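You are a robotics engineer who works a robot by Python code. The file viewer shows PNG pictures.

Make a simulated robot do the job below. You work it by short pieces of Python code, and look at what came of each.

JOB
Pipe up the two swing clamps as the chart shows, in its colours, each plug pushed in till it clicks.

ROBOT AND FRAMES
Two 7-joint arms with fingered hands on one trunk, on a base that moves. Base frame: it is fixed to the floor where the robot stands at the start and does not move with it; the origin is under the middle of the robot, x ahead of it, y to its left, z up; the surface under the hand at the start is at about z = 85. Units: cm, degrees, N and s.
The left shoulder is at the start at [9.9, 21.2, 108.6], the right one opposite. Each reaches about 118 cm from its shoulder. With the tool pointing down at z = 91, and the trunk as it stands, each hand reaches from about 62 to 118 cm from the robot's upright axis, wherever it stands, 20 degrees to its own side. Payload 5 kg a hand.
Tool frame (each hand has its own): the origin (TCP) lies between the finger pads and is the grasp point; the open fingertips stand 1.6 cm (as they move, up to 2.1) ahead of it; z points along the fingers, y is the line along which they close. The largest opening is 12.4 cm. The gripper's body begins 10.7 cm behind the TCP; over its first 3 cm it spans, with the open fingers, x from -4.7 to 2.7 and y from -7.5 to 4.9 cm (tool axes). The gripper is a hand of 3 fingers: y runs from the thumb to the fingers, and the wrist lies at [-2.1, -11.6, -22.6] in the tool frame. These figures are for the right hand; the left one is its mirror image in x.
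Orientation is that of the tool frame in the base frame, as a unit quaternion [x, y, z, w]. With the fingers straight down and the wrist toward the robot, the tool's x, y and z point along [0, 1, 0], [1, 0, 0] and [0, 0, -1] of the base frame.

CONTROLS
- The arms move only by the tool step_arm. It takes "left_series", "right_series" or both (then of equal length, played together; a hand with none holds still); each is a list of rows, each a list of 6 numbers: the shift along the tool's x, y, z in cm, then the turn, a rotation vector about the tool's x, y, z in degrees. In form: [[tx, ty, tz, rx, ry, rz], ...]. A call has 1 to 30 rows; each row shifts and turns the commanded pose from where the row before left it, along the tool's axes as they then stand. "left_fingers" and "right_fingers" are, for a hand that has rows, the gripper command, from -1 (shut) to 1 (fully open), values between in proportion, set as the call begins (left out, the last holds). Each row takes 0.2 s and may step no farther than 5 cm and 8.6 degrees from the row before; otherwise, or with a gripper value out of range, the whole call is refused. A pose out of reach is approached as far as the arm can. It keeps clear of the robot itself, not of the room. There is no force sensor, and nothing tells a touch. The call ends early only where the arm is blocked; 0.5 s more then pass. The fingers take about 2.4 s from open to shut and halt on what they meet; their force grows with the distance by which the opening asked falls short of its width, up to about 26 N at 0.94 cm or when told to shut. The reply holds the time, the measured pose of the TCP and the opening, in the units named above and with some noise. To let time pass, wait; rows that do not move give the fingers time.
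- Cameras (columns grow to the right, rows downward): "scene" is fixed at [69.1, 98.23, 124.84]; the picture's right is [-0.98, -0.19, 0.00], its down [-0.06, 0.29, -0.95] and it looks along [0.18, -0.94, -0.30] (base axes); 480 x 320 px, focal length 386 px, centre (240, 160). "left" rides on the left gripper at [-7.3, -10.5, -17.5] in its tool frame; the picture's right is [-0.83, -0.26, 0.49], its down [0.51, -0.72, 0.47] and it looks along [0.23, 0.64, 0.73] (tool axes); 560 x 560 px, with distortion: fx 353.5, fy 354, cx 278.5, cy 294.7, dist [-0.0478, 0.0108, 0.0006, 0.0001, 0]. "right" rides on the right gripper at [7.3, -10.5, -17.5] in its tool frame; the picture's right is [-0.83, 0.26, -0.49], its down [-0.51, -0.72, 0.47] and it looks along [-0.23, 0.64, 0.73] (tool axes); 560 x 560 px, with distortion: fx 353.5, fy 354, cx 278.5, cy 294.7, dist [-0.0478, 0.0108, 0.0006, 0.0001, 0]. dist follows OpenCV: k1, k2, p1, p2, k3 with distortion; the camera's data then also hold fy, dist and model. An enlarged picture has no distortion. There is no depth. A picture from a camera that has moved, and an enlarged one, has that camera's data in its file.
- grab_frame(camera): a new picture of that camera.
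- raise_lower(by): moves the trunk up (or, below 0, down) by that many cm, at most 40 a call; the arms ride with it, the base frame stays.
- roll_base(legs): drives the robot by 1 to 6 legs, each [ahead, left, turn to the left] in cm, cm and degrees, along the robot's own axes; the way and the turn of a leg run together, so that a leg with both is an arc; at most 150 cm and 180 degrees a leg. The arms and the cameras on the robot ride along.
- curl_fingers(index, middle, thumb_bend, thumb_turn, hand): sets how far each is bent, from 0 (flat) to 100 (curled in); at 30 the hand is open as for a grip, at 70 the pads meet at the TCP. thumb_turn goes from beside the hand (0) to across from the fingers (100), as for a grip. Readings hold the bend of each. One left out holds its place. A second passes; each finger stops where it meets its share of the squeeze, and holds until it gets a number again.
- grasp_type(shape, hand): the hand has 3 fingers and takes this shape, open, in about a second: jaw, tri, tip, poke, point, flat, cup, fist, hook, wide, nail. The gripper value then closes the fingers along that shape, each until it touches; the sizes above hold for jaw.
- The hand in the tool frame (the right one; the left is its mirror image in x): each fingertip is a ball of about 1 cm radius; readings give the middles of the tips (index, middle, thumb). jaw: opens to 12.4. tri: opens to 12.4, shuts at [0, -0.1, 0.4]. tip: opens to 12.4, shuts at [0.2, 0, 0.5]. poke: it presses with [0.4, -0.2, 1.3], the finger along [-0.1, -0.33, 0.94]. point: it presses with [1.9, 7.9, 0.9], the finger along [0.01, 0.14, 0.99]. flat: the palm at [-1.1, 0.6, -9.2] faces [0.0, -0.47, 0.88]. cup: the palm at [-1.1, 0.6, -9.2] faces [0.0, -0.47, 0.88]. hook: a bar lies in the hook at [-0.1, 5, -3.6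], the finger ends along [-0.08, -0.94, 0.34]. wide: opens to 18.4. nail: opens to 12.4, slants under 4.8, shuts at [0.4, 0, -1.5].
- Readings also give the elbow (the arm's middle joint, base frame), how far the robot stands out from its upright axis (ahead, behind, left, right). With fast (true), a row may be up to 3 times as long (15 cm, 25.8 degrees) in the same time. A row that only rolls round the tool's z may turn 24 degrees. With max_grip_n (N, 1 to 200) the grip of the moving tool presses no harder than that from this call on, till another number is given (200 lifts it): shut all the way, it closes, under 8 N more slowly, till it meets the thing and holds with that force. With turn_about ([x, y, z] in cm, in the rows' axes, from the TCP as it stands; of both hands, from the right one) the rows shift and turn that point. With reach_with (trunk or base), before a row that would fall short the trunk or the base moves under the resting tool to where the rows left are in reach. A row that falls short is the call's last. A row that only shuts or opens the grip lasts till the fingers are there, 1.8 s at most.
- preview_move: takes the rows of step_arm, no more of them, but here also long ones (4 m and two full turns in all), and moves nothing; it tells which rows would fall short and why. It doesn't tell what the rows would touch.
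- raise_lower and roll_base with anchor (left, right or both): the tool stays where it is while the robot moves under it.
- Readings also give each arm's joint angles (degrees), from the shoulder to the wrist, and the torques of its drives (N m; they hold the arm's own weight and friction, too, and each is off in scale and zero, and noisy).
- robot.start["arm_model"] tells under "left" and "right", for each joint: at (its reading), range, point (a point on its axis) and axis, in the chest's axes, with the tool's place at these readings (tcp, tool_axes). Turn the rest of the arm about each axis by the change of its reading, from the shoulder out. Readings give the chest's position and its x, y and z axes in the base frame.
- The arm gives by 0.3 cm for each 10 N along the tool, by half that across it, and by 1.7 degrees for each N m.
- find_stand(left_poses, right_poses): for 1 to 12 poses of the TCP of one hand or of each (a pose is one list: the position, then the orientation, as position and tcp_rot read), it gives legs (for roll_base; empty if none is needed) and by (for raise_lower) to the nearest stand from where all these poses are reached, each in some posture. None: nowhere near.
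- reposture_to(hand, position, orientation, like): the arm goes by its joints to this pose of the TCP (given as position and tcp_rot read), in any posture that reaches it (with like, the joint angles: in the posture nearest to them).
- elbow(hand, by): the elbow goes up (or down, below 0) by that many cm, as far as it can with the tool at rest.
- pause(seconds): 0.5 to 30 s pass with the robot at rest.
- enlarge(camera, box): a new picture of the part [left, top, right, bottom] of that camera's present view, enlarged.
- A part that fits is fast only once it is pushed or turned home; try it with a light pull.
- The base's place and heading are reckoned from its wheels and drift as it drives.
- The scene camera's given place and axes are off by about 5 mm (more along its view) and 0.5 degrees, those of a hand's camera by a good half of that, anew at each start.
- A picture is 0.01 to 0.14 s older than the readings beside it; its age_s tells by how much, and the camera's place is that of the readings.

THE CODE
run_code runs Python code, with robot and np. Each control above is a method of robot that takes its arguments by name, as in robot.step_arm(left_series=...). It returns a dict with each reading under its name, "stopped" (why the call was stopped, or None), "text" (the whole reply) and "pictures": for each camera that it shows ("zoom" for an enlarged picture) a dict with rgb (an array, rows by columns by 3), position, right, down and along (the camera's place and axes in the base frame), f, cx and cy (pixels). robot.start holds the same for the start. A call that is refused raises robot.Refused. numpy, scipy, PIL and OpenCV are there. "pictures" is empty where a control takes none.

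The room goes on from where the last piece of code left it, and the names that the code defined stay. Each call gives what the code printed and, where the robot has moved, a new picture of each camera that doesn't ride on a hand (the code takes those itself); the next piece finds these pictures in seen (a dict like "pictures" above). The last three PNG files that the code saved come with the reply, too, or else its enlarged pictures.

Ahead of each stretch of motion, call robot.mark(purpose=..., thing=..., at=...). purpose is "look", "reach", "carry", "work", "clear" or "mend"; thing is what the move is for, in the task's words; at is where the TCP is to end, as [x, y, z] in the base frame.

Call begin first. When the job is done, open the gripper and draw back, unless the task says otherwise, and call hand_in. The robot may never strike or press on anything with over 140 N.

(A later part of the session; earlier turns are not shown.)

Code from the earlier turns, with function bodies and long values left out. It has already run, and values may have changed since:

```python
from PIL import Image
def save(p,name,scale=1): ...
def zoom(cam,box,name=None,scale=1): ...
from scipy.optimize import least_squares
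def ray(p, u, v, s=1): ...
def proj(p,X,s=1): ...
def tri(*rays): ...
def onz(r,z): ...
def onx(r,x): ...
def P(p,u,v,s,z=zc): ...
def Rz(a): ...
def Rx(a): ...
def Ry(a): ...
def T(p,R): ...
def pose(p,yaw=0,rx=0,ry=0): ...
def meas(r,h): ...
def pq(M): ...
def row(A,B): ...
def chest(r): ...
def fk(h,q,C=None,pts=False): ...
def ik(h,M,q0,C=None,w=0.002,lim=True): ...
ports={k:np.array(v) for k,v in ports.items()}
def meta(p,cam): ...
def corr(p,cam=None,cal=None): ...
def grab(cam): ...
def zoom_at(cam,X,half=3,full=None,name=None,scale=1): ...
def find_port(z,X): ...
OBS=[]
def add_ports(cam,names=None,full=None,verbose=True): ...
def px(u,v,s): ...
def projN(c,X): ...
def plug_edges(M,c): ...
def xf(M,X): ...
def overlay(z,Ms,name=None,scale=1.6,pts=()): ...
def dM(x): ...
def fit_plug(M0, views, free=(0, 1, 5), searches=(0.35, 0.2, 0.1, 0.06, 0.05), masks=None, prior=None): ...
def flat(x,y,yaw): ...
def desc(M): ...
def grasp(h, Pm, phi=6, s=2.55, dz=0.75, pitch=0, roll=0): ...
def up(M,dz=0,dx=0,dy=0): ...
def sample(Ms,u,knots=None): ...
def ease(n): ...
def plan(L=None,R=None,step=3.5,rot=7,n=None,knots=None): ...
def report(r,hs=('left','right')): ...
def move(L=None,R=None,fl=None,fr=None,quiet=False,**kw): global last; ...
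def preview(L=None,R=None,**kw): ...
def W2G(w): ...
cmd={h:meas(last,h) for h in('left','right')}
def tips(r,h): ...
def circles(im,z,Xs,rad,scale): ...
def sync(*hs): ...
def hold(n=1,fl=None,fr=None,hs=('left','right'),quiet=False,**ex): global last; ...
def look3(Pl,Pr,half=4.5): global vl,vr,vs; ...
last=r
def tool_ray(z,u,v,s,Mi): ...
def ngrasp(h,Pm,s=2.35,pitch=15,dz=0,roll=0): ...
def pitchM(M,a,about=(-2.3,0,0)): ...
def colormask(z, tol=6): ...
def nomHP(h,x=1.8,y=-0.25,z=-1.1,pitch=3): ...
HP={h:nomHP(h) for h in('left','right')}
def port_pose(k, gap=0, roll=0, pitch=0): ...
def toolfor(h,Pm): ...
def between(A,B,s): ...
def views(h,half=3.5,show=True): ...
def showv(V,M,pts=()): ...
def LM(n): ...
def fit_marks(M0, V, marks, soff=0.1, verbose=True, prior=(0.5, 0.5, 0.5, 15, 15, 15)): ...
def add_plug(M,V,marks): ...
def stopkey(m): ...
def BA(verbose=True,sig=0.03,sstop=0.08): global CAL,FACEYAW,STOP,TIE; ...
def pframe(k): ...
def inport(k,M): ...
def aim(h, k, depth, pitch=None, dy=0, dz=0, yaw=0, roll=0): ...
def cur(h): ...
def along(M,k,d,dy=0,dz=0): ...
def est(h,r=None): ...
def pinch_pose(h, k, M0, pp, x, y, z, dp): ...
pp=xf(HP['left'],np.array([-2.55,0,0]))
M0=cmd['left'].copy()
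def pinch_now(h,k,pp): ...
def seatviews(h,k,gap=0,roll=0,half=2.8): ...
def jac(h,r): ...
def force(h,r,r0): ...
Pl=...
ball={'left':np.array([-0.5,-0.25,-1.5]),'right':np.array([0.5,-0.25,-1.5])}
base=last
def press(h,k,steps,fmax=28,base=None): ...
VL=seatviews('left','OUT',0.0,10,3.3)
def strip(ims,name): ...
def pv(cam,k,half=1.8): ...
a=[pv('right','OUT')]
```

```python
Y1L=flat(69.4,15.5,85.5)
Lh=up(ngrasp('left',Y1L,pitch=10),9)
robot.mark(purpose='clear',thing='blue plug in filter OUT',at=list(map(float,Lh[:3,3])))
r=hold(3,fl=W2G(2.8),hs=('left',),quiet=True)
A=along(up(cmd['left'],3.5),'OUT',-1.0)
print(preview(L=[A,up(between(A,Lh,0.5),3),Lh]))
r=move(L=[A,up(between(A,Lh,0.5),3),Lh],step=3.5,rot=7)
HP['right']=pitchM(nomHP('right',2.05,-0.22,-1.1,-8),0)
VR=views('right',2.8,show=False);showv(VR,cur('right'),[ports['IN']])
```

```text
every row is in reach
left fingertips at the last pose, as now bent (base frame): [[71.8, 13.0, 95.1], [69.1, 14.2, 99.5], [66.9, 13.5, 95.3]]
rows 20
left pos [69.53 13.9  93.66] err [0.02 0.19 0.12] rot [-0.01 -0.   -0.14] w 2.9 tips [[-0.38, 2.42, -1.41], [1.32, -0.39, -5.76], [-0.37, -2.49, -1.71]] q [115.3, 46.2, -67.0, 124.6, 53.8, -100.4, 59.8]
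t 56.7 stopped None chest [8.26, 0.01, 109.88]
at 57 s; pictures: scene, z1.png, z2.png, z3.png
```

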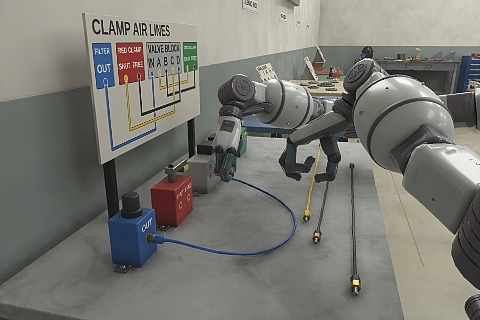

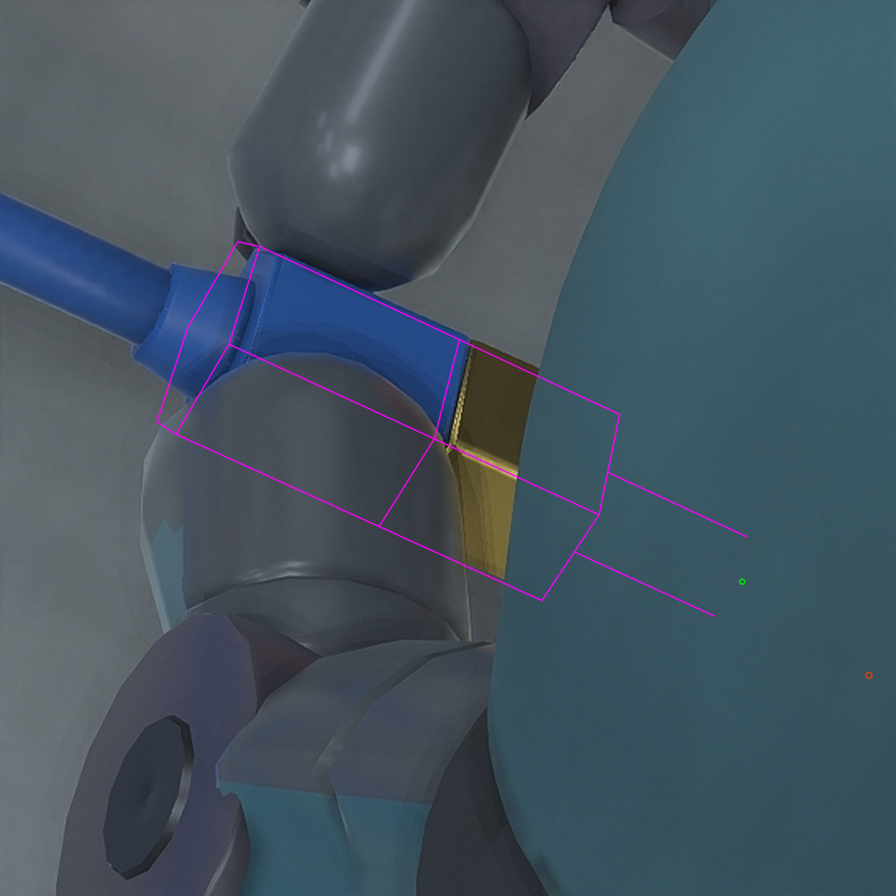

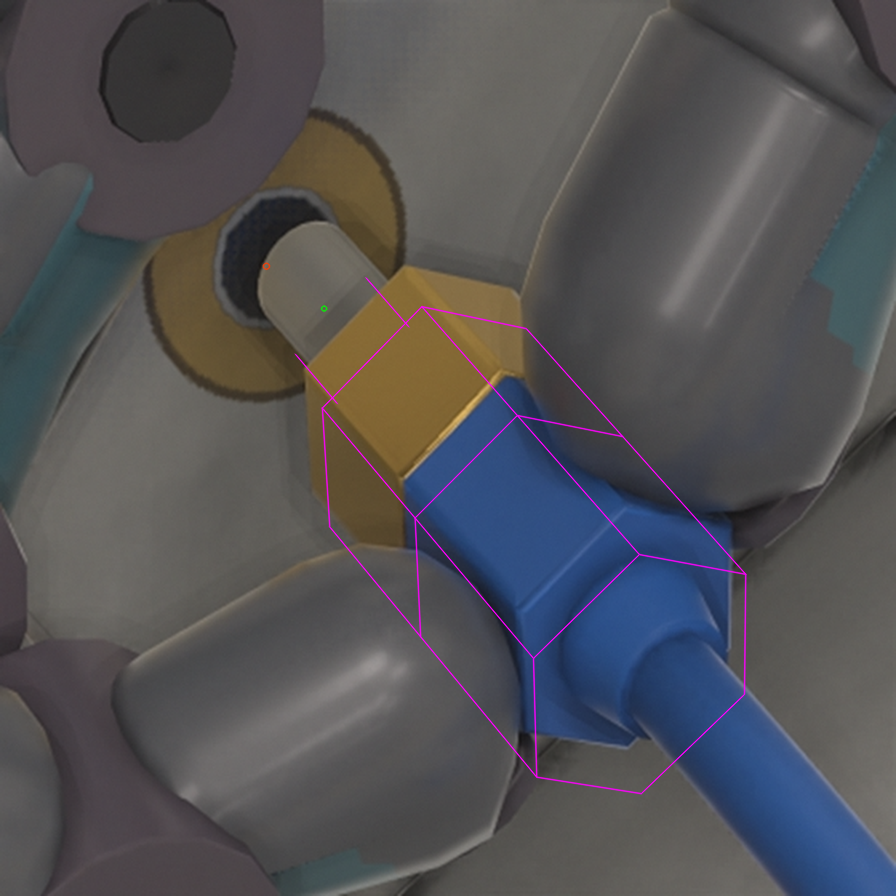

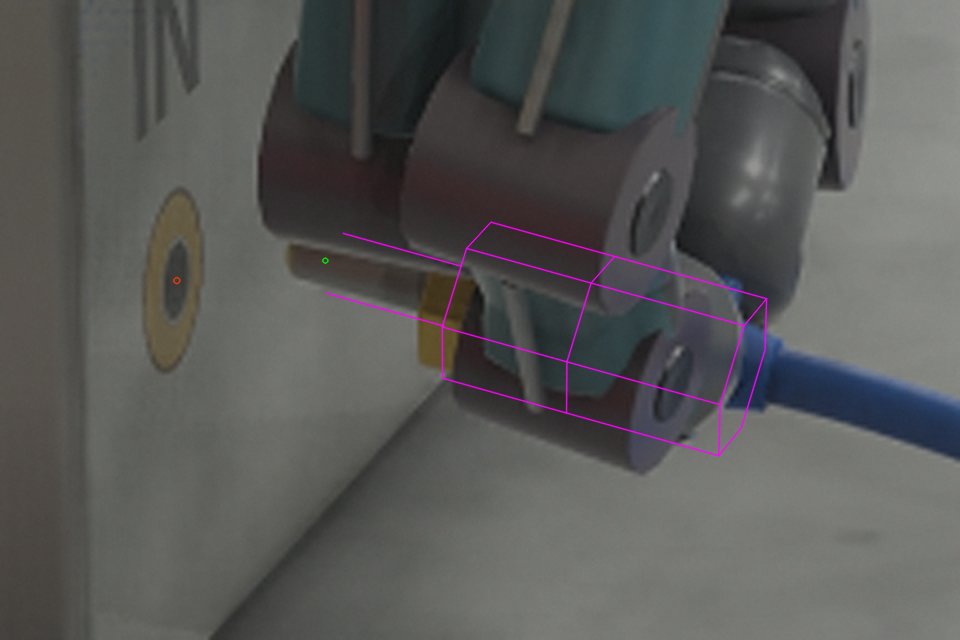

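```python
def fit_marks(M0,V,marks,port=None,soff=0.13,verbose=True,prior=(.5,.5,.5,15,15,15)):
    keys=list(marks);sc={k:(2 if V[k]['cam']=='scene' else 1.6) for k in keys};cs={k:corr(V[k]) for k in keys}
    mk=lambda x:M0@T([-2.3,0,0],np.eye(3))@dM(x[:6])@T([2.3,0,0],np.eye(3))
    def f(x):
        M=mk(x);r=[]
        for j,k in enumerate(keys):
            c=cs[k];off=x[6+3*j:9+3*j];ppc=c['f']/((M[:3,3]-c['position'])@c['along'])
            for n,uv in marks[k].items():
                uv=px(*uv,sc[k])
                if n in ports: r+=list((projN(c,ports[n]+off)-uv)/ppc/.015)
                elif n[0]=='e':
                    a,b=projN(c,xf(M,np.array([LM('f'+n[1]),LM('r'+n[1])]))+off);t=(b-a)/np.linalg.norm(b-a)
                    r.append((t[0]*(uv-a)[1]-t[1]*(uv-a)[0])/ppc/.03)
                else: r+=list((projN(c,xf(M,LM(n))+off)-uv)/ppc/(.05 if V[k]['cam']=='scene' else .03))
            r+=list(off/(0.02 if V[k]['cam']=='scene' else soff))
        return np.r_[r,x[:6]/np.array(prior)]
    s=least_squares(f,np.zeros(6+3*len(keys)),loss='soft_l1',f_scale=1.5);x=s.x;M=mk(x)
    if verbose:
        print(inport(port,M) if port else desc(M));print(' res',s.fun.round(1))
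        print(' offs',{k:x[6+3*j:9+3*j] for j,k in enumerate(keys)},'sd',np.sqrt(np.diag(np.linalg.inv(s.jac.T@s.jac)))[:6])
    return M
mk=dict(other=dict(f1=(306,368),f2=(408,266),f3=(520,291),m1=(403,481),m2=(503,372),r1=(521,610),r2=(625,506),r3=(731,516),r0=(524,735),r5=(629,747),f0=(312,487),IN=(278,258)),
 own=dict(m1=(471,340),m2=(451,449),r1=(280,253),r0=(256,249),boot=(152,309),e1=(538,367),e2=(517,475),e3=(504,579)),
 scene=dict(boot=(768,374),f5=(421,367),f0=(419,316),tip=(293,247),IN=(176,281)))
Pr=fit_marks(cur('right'),VR,mk,'IN')
HP['right']=np.linalg.inv(cmd['right'])@Pr;print(HP['right'])
OBS.append(('IN',meta(VR['other'],'left'),px(278,258,1.6)))
add_plug(Pr,VR,{k:{n:v for n,v in d.items() if n not in ports} for k,d in mk.items()})
add_ports('left')
z=zoom_at('scene',xf(pframe('OUT'),np.array([-1.2,0,0])),2.5);overlay(z,[port_pose('OUT',0,10)],'z3.png',2,[ports['OUT']]);save(z,'z2.png',2)
save(grab('left'),'z1.png',1.6)
```

```text
in IN: tip [-1.31 -0.06  0.44] front [-2.83 -0.08  0.16] yaw 0.7 pitch 10.5
 res [ 0.5  0.3 -0.3  0.2 -1.9 -0.3 -0.3 -1.3 -0.1 -0.1 -0.1  0.1  0.1 -0.1  0.2  2.2  0.2 -0.9  0.2  0.2  1.   0.5 -0.1 -0.1 -0.2 -0.7 -0.1  1.5  1.2  0.7 -1.1
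 -0.5  0.1 -0.5 -0.4 -0.4 -0.3  1.4 -0.4  0.  -1.   0.3 -0.9  1.2  0.3 -1.  -0.4 -0.7 -0.5  0.9  0.4  0.  -0.2  0.1  0.1 -0.3  0.6 -0.   0.2 -0.   0.   0. ]
 offs {'other': array([-0.02, -0.09, -0.01]), 'own': array([-0.13,  0.04, -0.11]), 'scene': array([ 0.  ,  0.  , -0.01])} sd [0.03 0.02 0.03 0.78 0.42 0.35]
[[-0.99  0.01  0.13 -2.34]
 [ 0.01  1.    0.   -0.21]
 [-0.13  0.   -0.99 -1.21]
 [ 0.    0.    0.    1.  ]]
left ['RF', 'B']
at 57 s; pictures: z3.png, z2.png, z1.png
```

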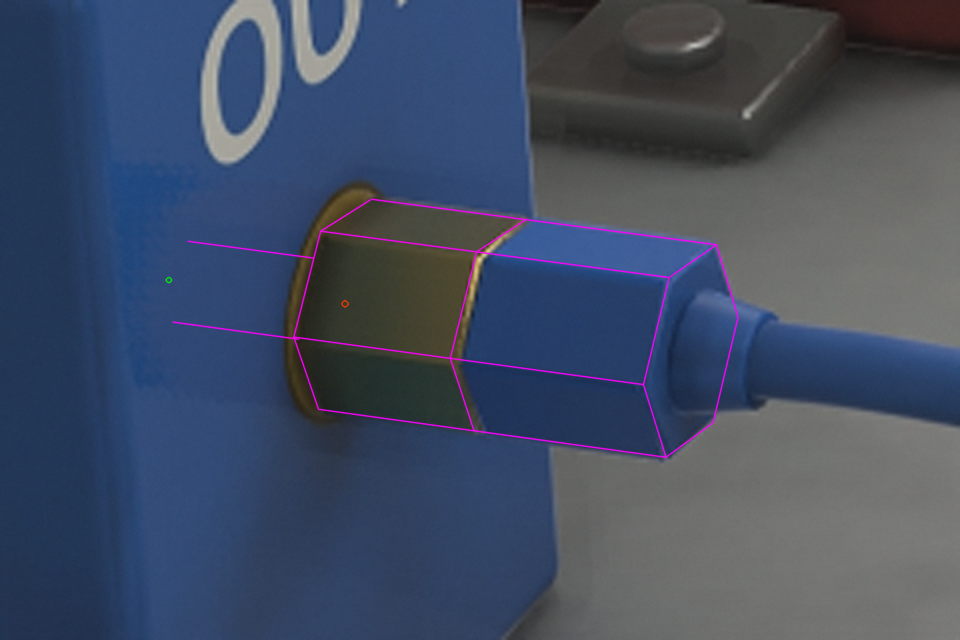

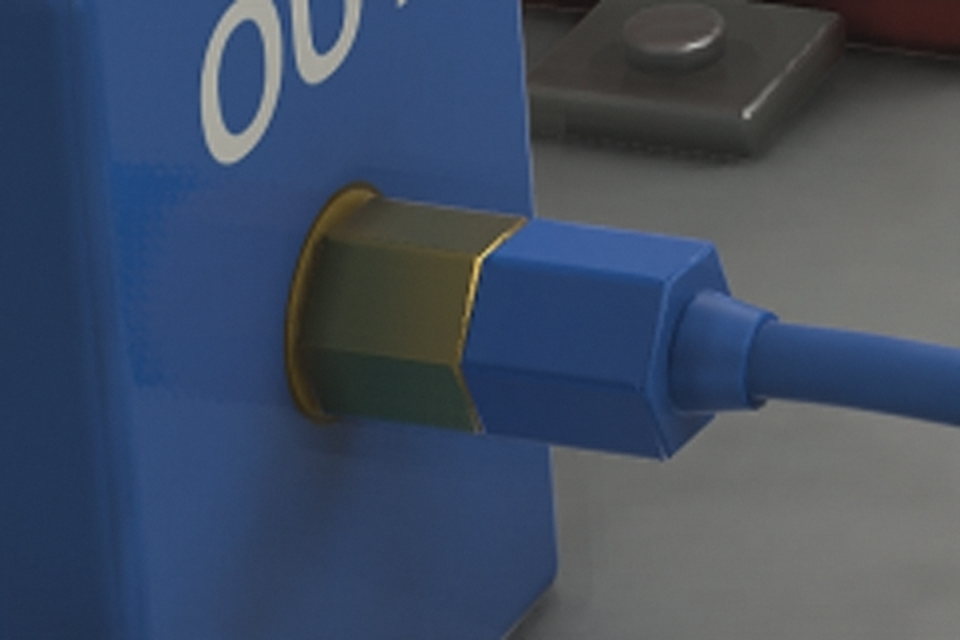

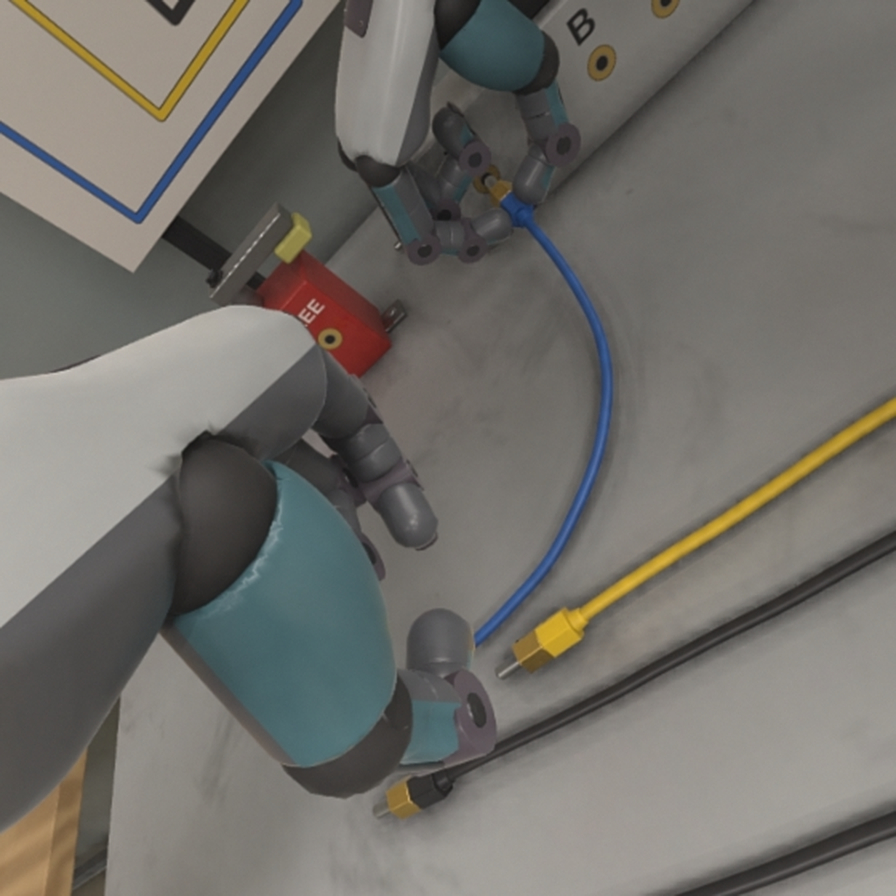

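```python
robot.mark(purpose='work',thing='blue plug into valve block IN',at=list(map(float,aim('right','IN',1.55,0)[:3,3])))
base=last
A=aim('right','IN',-0.35,pitch=9);B=aim('right','IN',0.5,pitch=9)
r=move(R=[A,B],step=0.5,rot=2,max_grip_n=12)
print(pframe('IN')[:3,:3].T@force('right',last,base))
VR=views('right',2.8,show=False);showv(VR,cur('right'),[ports['IN']])
```

```text
rows 6
right pos [92.8   1.6  88.09] err [ 0.14 -0.16  0.05] rot [-0.17 -0.54 -0.1 ] w 0.61 tips [[0.6, 1.14, -1.42], [-1.29, -0.21, -6.98], [0.41, -1.72, -1.67]] q [114.1, 16.3, -60.1, 57.2, 92.5, -79.9, -50.8]
t 58.4 stopped None chest [8.37, 0.05, 109.85]
[ 2.91 -1.    1.35]
at 58 s; pictures: scene, z1.png, z2.png, z3.png
```

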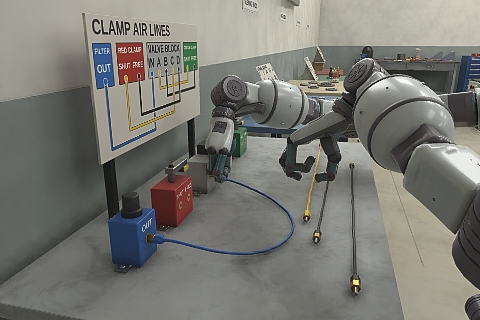

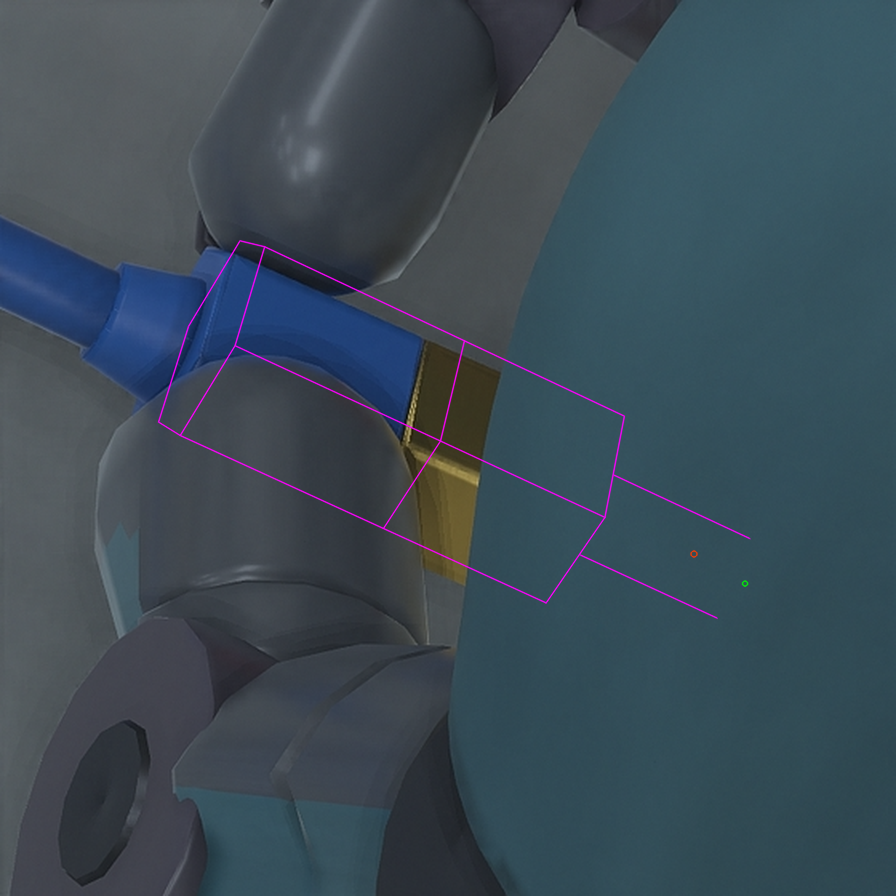

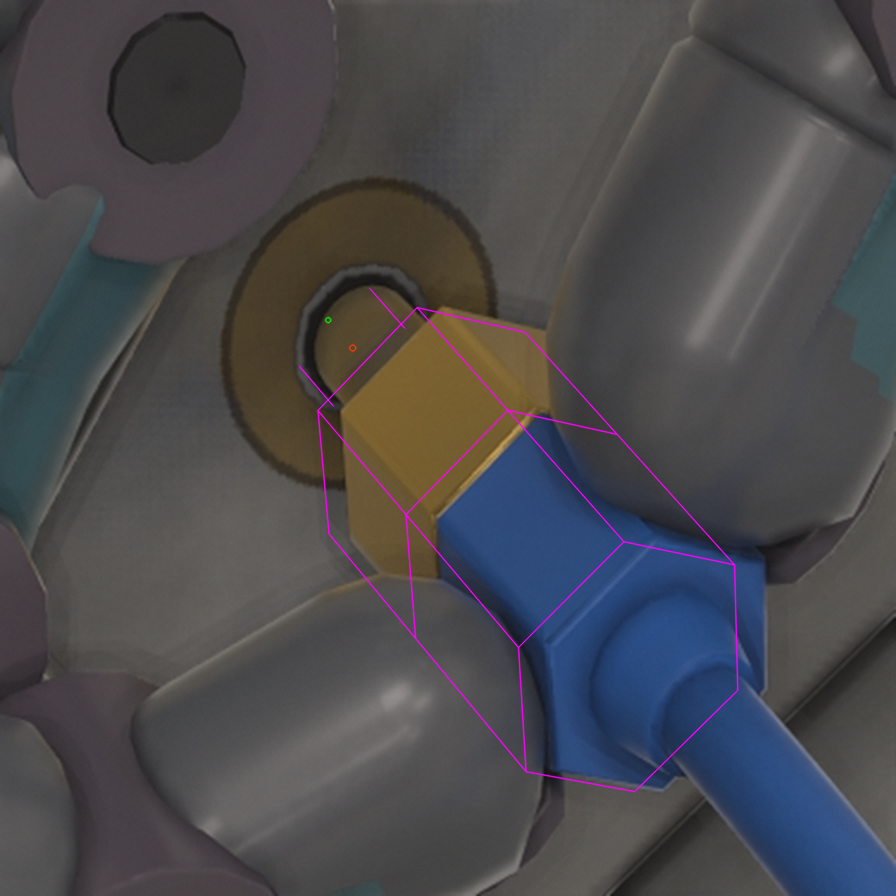

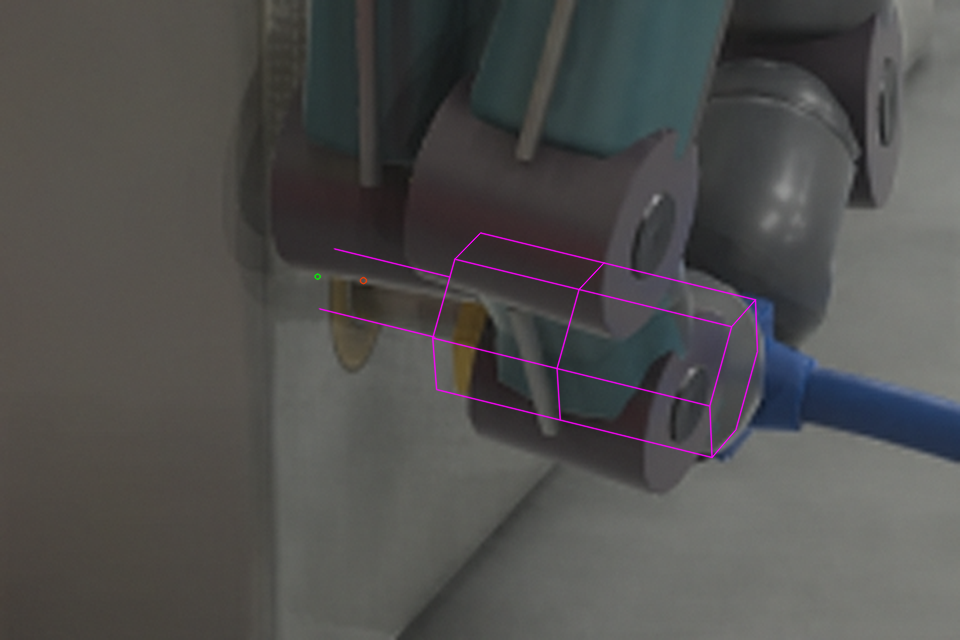

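```python
M0=cmd['right'].copy();pp=xf(HP['right'],np.array([-2.75,0,0]));print(pp,xf(np.linalg.inv(pframe('IN'))@M0,pp))
r=move(R=[pinch_pose('right','IN',M0,pp,-3.3,0,-0.2,2),pinch_pose('right','IN',M0,pp,-2.5,0,0.08,8)],step=0.45,rot=2.5,fr=-1,max_grip_n=26)
print(pinch_now('right','IN',pp),pframe('IN')[:3,:3].T@force('right',last,base))
press('right','IN',[0.35,0.3],fmax=24,base=base)
VR=seatviews('right','IN',0,0)
```

```text
[ 0.39 -0.25 -0.85] [-3.75  0.   -0.67]
rows 6
right pos [93.91  1.73 88.83] err [-0.1   0.06 -0.03] rot [-0.19 -0.23 -0.35] w 0.35 tips [[0.58, 1.13, -1.47], [-1.35, -0.29, -7.05], [0.39, -1.73, -1.59]] q [114.1, 18.6, -61.4, 62.7, 89.2, -74.3, -50.8]
t 60.3 stopped None chest [8.27, 0.06, 109.73]
[-2.59  0.1  -0.02] [ 9.21 -0.24  4.54]
cmd x -2.37 tips [-2.7   1.5   0.54] [-2.68 -1.3   0.6 ] F [10.15 -1.43  6.93] w 0.35
cmd x -2.07 tips [-2.52  1.35  0.63] [-2.49 -1.45  0.69] F [15.7   0.02  7.65] w 0.37
at 62 s; pictures: scene, z1.png, z2.png, z3.png
```

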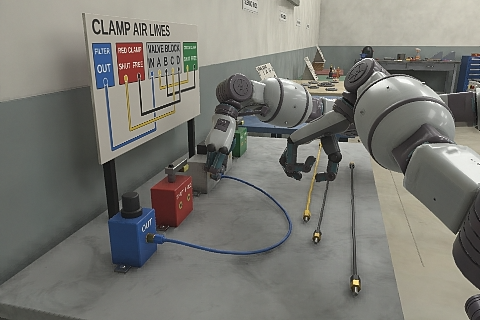

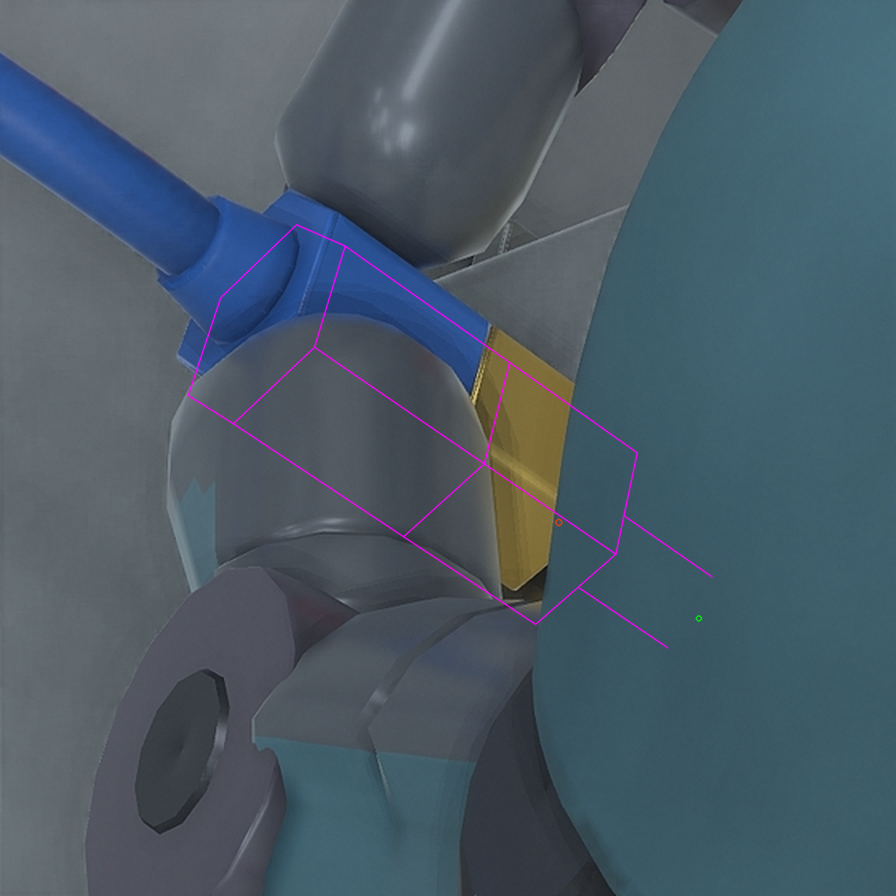

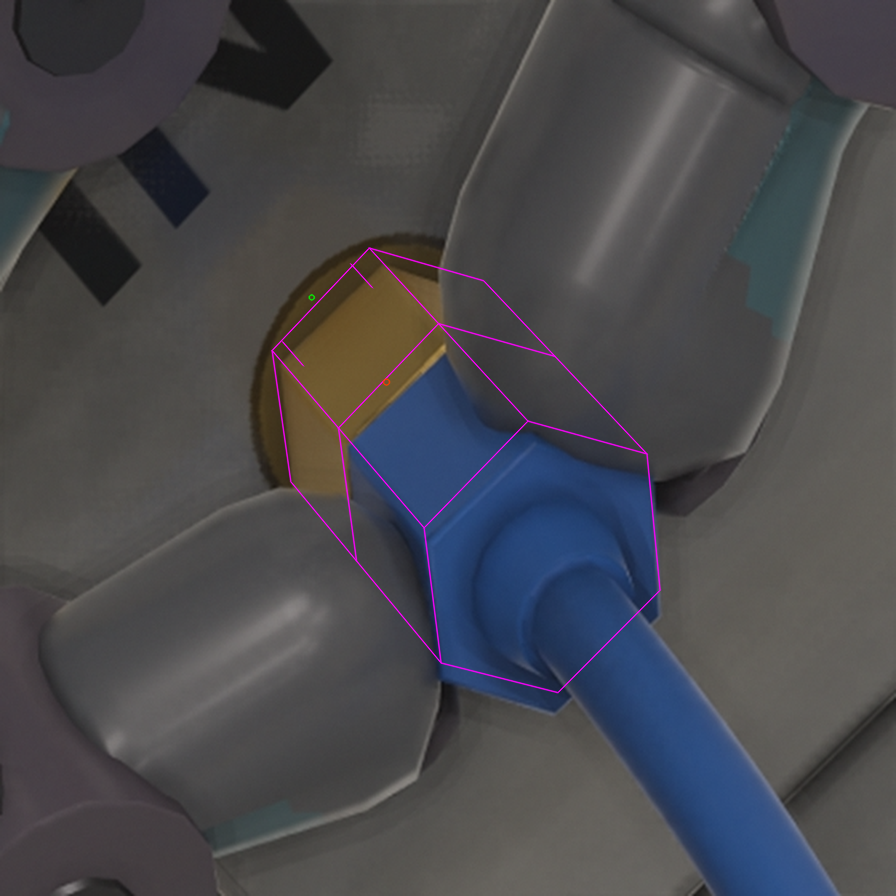

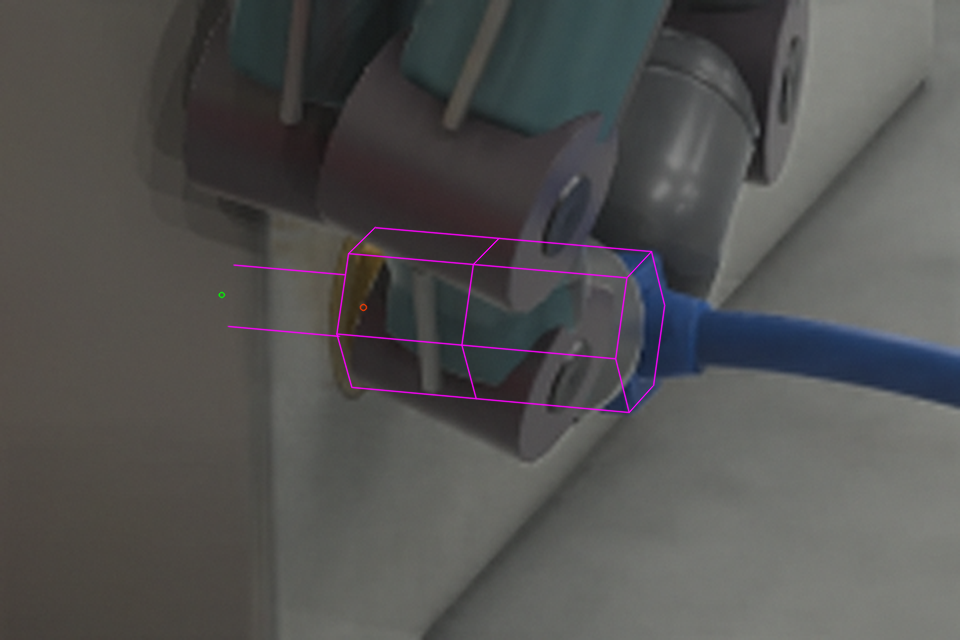

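```python
def pv2(k,cams):
    return [pv(c,k,1.9) if c!='scene' else zoom_at('scene',xf(pframe(k),np.array([-1.8,0,0])),1.9)['rgb'] for c in cams]
def grid(cols,name):
    W=520
    Image.fromarray(np.hstack([np.vstack([np.array(Image.fromarray(i.astype(np.uint8)).resize((W,int(i.shape[0]*W/i.shape[1])),Image.LANCZOS)) for i in c]) for c in cols])).save(name)
cols=[pv2('IN',['left','scene'])]
r=move(R=[pinch_pose('right','IN',M0,pp,-1.4,0,0.0,14)],step=0.3,rot=2.5,quiet=True)
print(pinch_now('right','IN',pp),pframe('IN')[:3,:3].T@force('right',last,base));cols.append(pv2('IN',['left','scene']))
x=pinch_now('right','IN',pp)[0]
r=move(R=[pinch_pose('right','IN',M0,pp,x-0.55,0,0.0,14)],step=0.6,quiet=True)
print(pinch_now('right','IN',pp),pframe('IN')[:3,:3].T@force('right',last,base));cols.append(pv2('IN',['left','scene']))
grid(cols,'z1.png')
```

```text
[-1.93  0.14  0.  ] [19.31  0.11  9.19]
[-2.09 -0.05 -0.14] [-1.75 -2.64  1.24]
at 64 s; pictures: scene, z1.png
```

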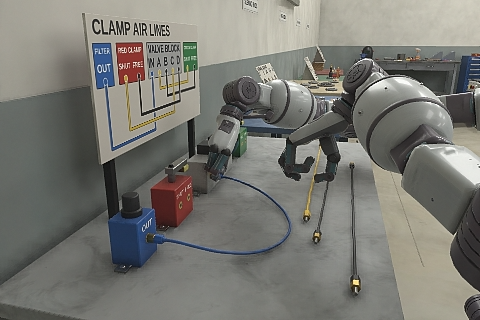

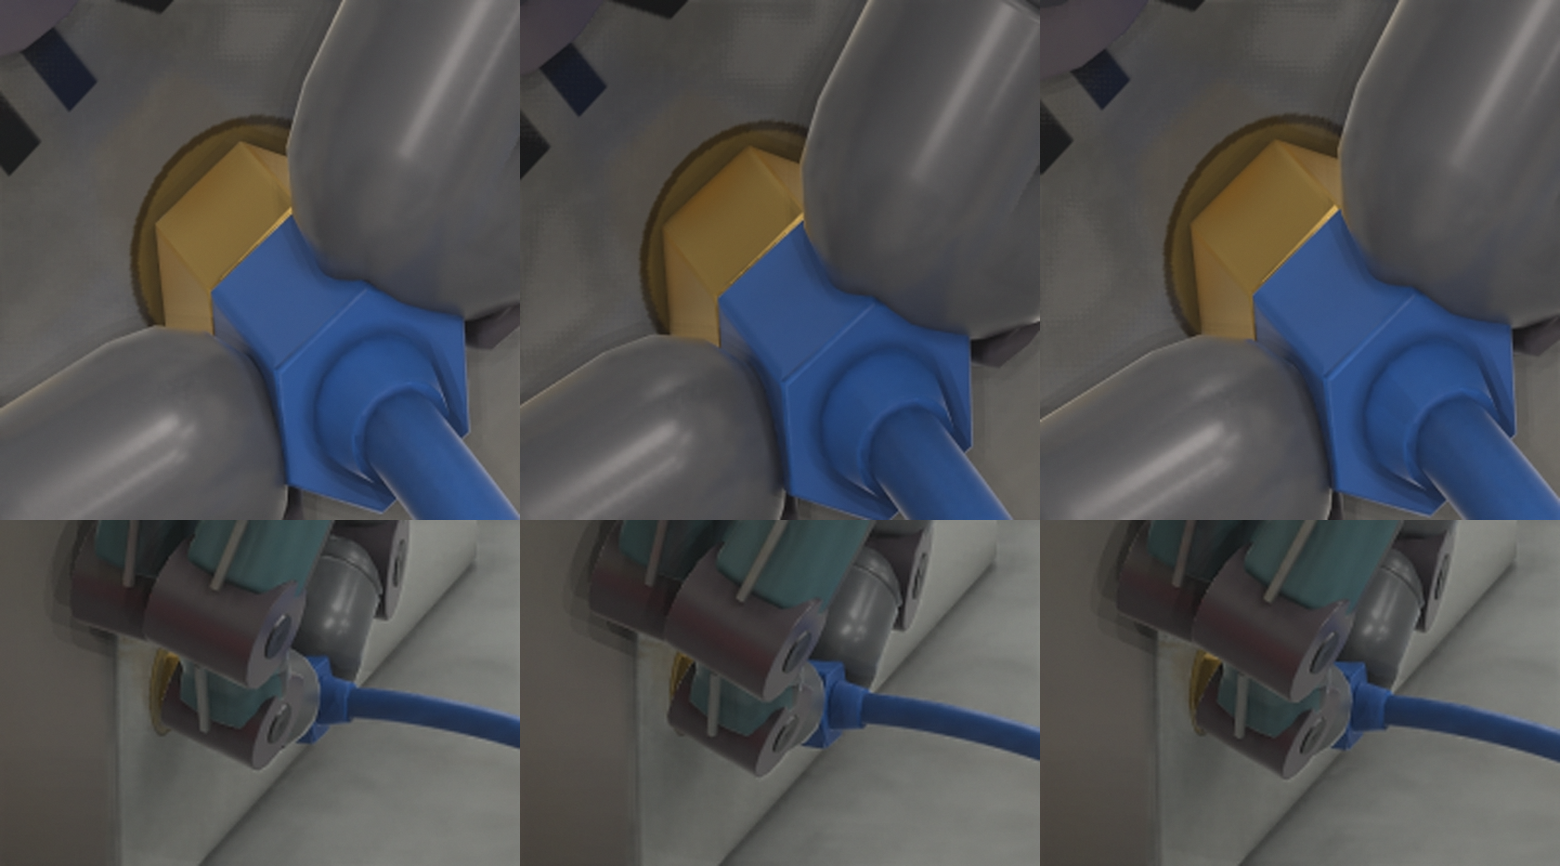

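```python
press('right','IN',[-0.45],base=base)
cols=cols[1:]+[pv2('IN',['left','scene'])];grid(cols,'z1.png')
def seatcheck(k,cams,roll=0,half=2.4):
    out=[]
    for c,nm in zip(cams,('z2.png','z3.png')):
        z=zoom_at(c,xf(pframe(k),np.array([-1.5,0,0])),half)
        if z is not None: overlay(z,[port_pose(k,0,roll)],nm,2 if c=='scene' else 1.6,[ports[k],xf(port_pose(k),LM('boot'))])
        out.append(z)
    return out
_=seatcheck('IN',['left','scene'])
```

```text
cmd x -3.21 tips [-2.52  1.26  0.22] [-2.52 -1.67  0.64] F [-7.13 -1.85 -0.25] w 0.35
at 64 s; pictures: scene, z1.png, z2.png, z3.png
```

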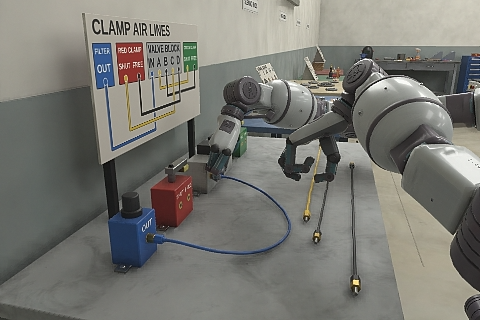

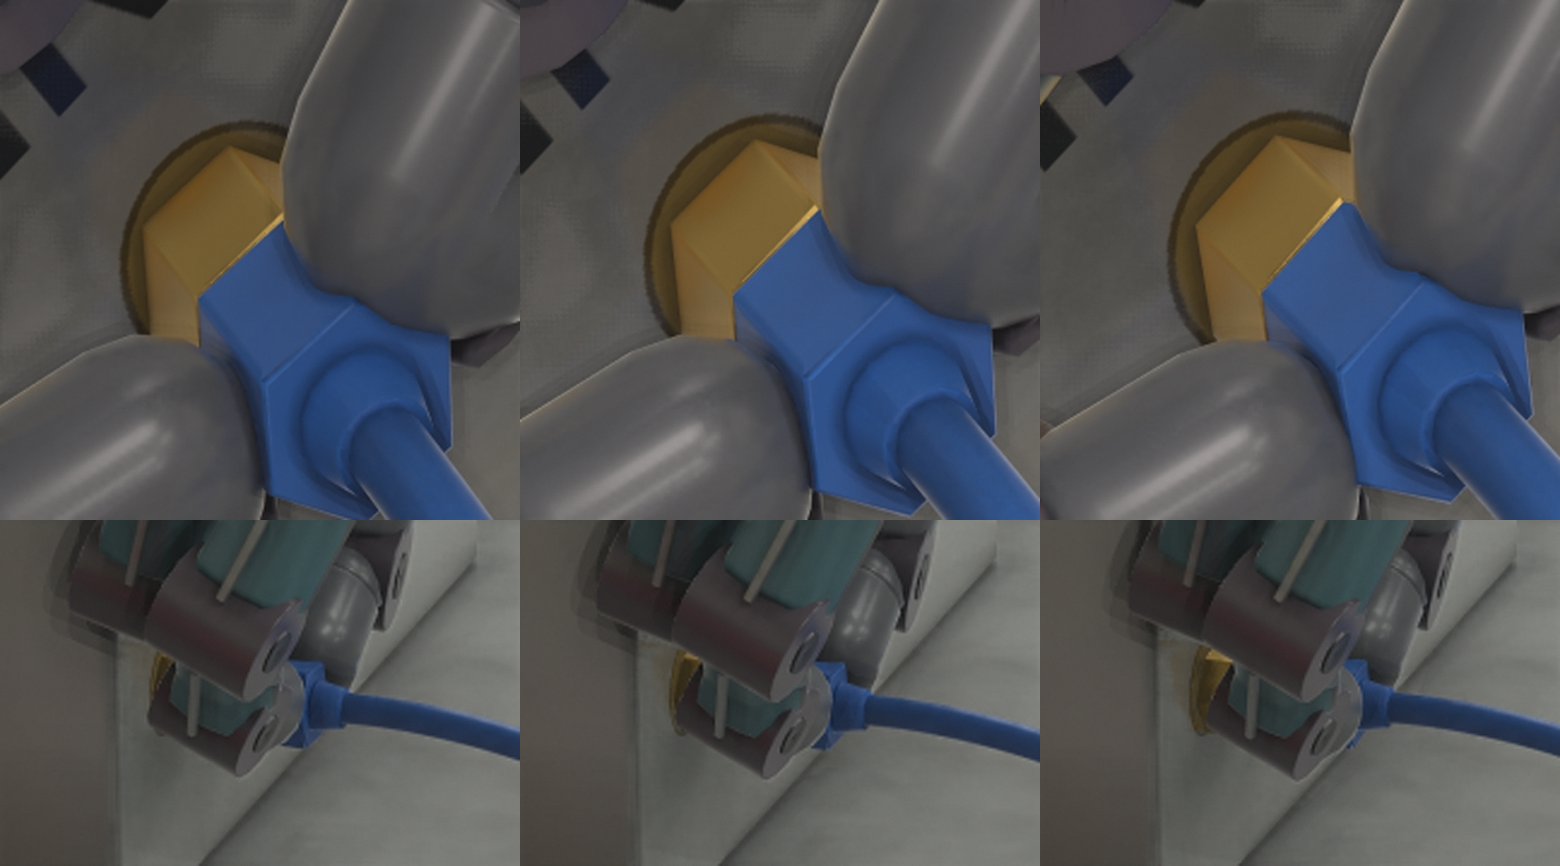

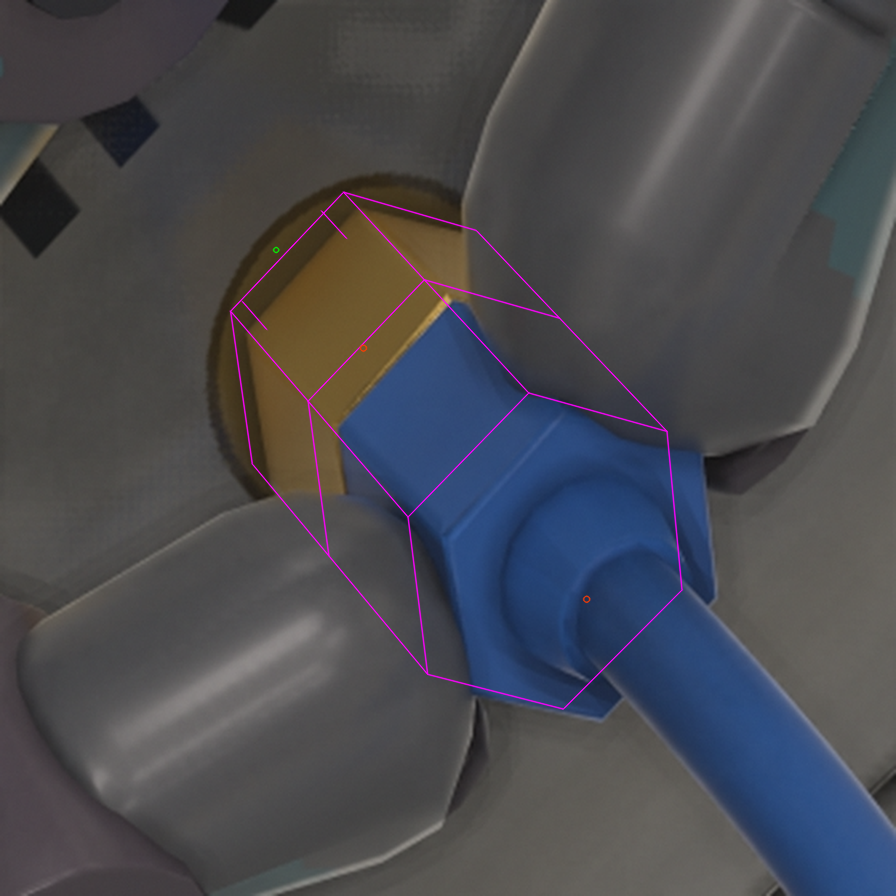

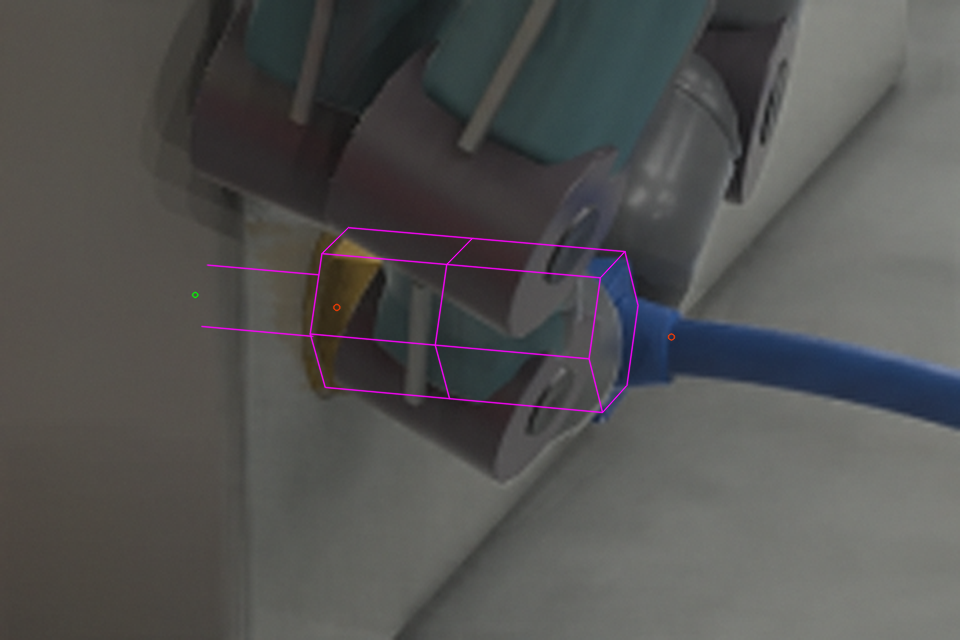

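```python
Y2R=flat(104.2,-61.3,-92)
Rh=up(ngrasp('right',Y2R,pitch=8),9,dx=-2.5,dy=1)
robot.mark(purpose='clear',thing='blue plug in valve block IN',at=list(map(float,along(up(cmd['right'],4),'IN',-2.5)[:3,3])))
r=move(R=[along(cmd['right'],'IN',0.3)],n=3,fr=W2G(2.8),quiet=True)
A=along(up(cmd['right'],4.5),'IN',-2.0)
B=between(A,Rh,0.45);B[:3,3]=[86,-22,100]
Cc=between(A,Rh,0.9);Cc[:3,3]=[92,-52,99]
print(preview(R=[A,B,Cc,Rh],step=4))
robot.mark(purpose='reach',thing='rear yellow tube, right plug',at=list(map(float,ngrasp('right',Y2R,pitch=8)[:3,3])))
r=move(R=[A,B,Cc,Rh],step=4,rot=7)
FL=grab('left');FR=grab('right');save(FL,'z1.png',1.6);save(FR,'z2.png',1.6)
zh=zoom_at('scene',xf(cmd['left'],np.array([0,-3,-10.])),14,name='z3.png',scale=2)
```

```text
every row is in reach
right fingertips at the last pose, as now bent (base frame): [[104.4, -58.1, 95.1], [101.5, -59.1, 99.5], [99.5, -58.1, 95.3]]
rows 27
right pos [102.1  -58.8   93.71] err [ 0.09 -0.31  0.19] rot [ 0.13 -0.39 -0.  ] w 2.84 tips [[0.36, 2.39, -1.39], [-1.27, -0.45, -5.77], [0.22, -2.51, -1.58]] q [119.9, 41.5, -57.9, 41.3, 60.2, -66.8, -4.9]
t 73.0 stopped None chest [8.19, 0.05, 110.18]
at 73 s; pictures: scene, z1.png, z2.png, z3.png
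```

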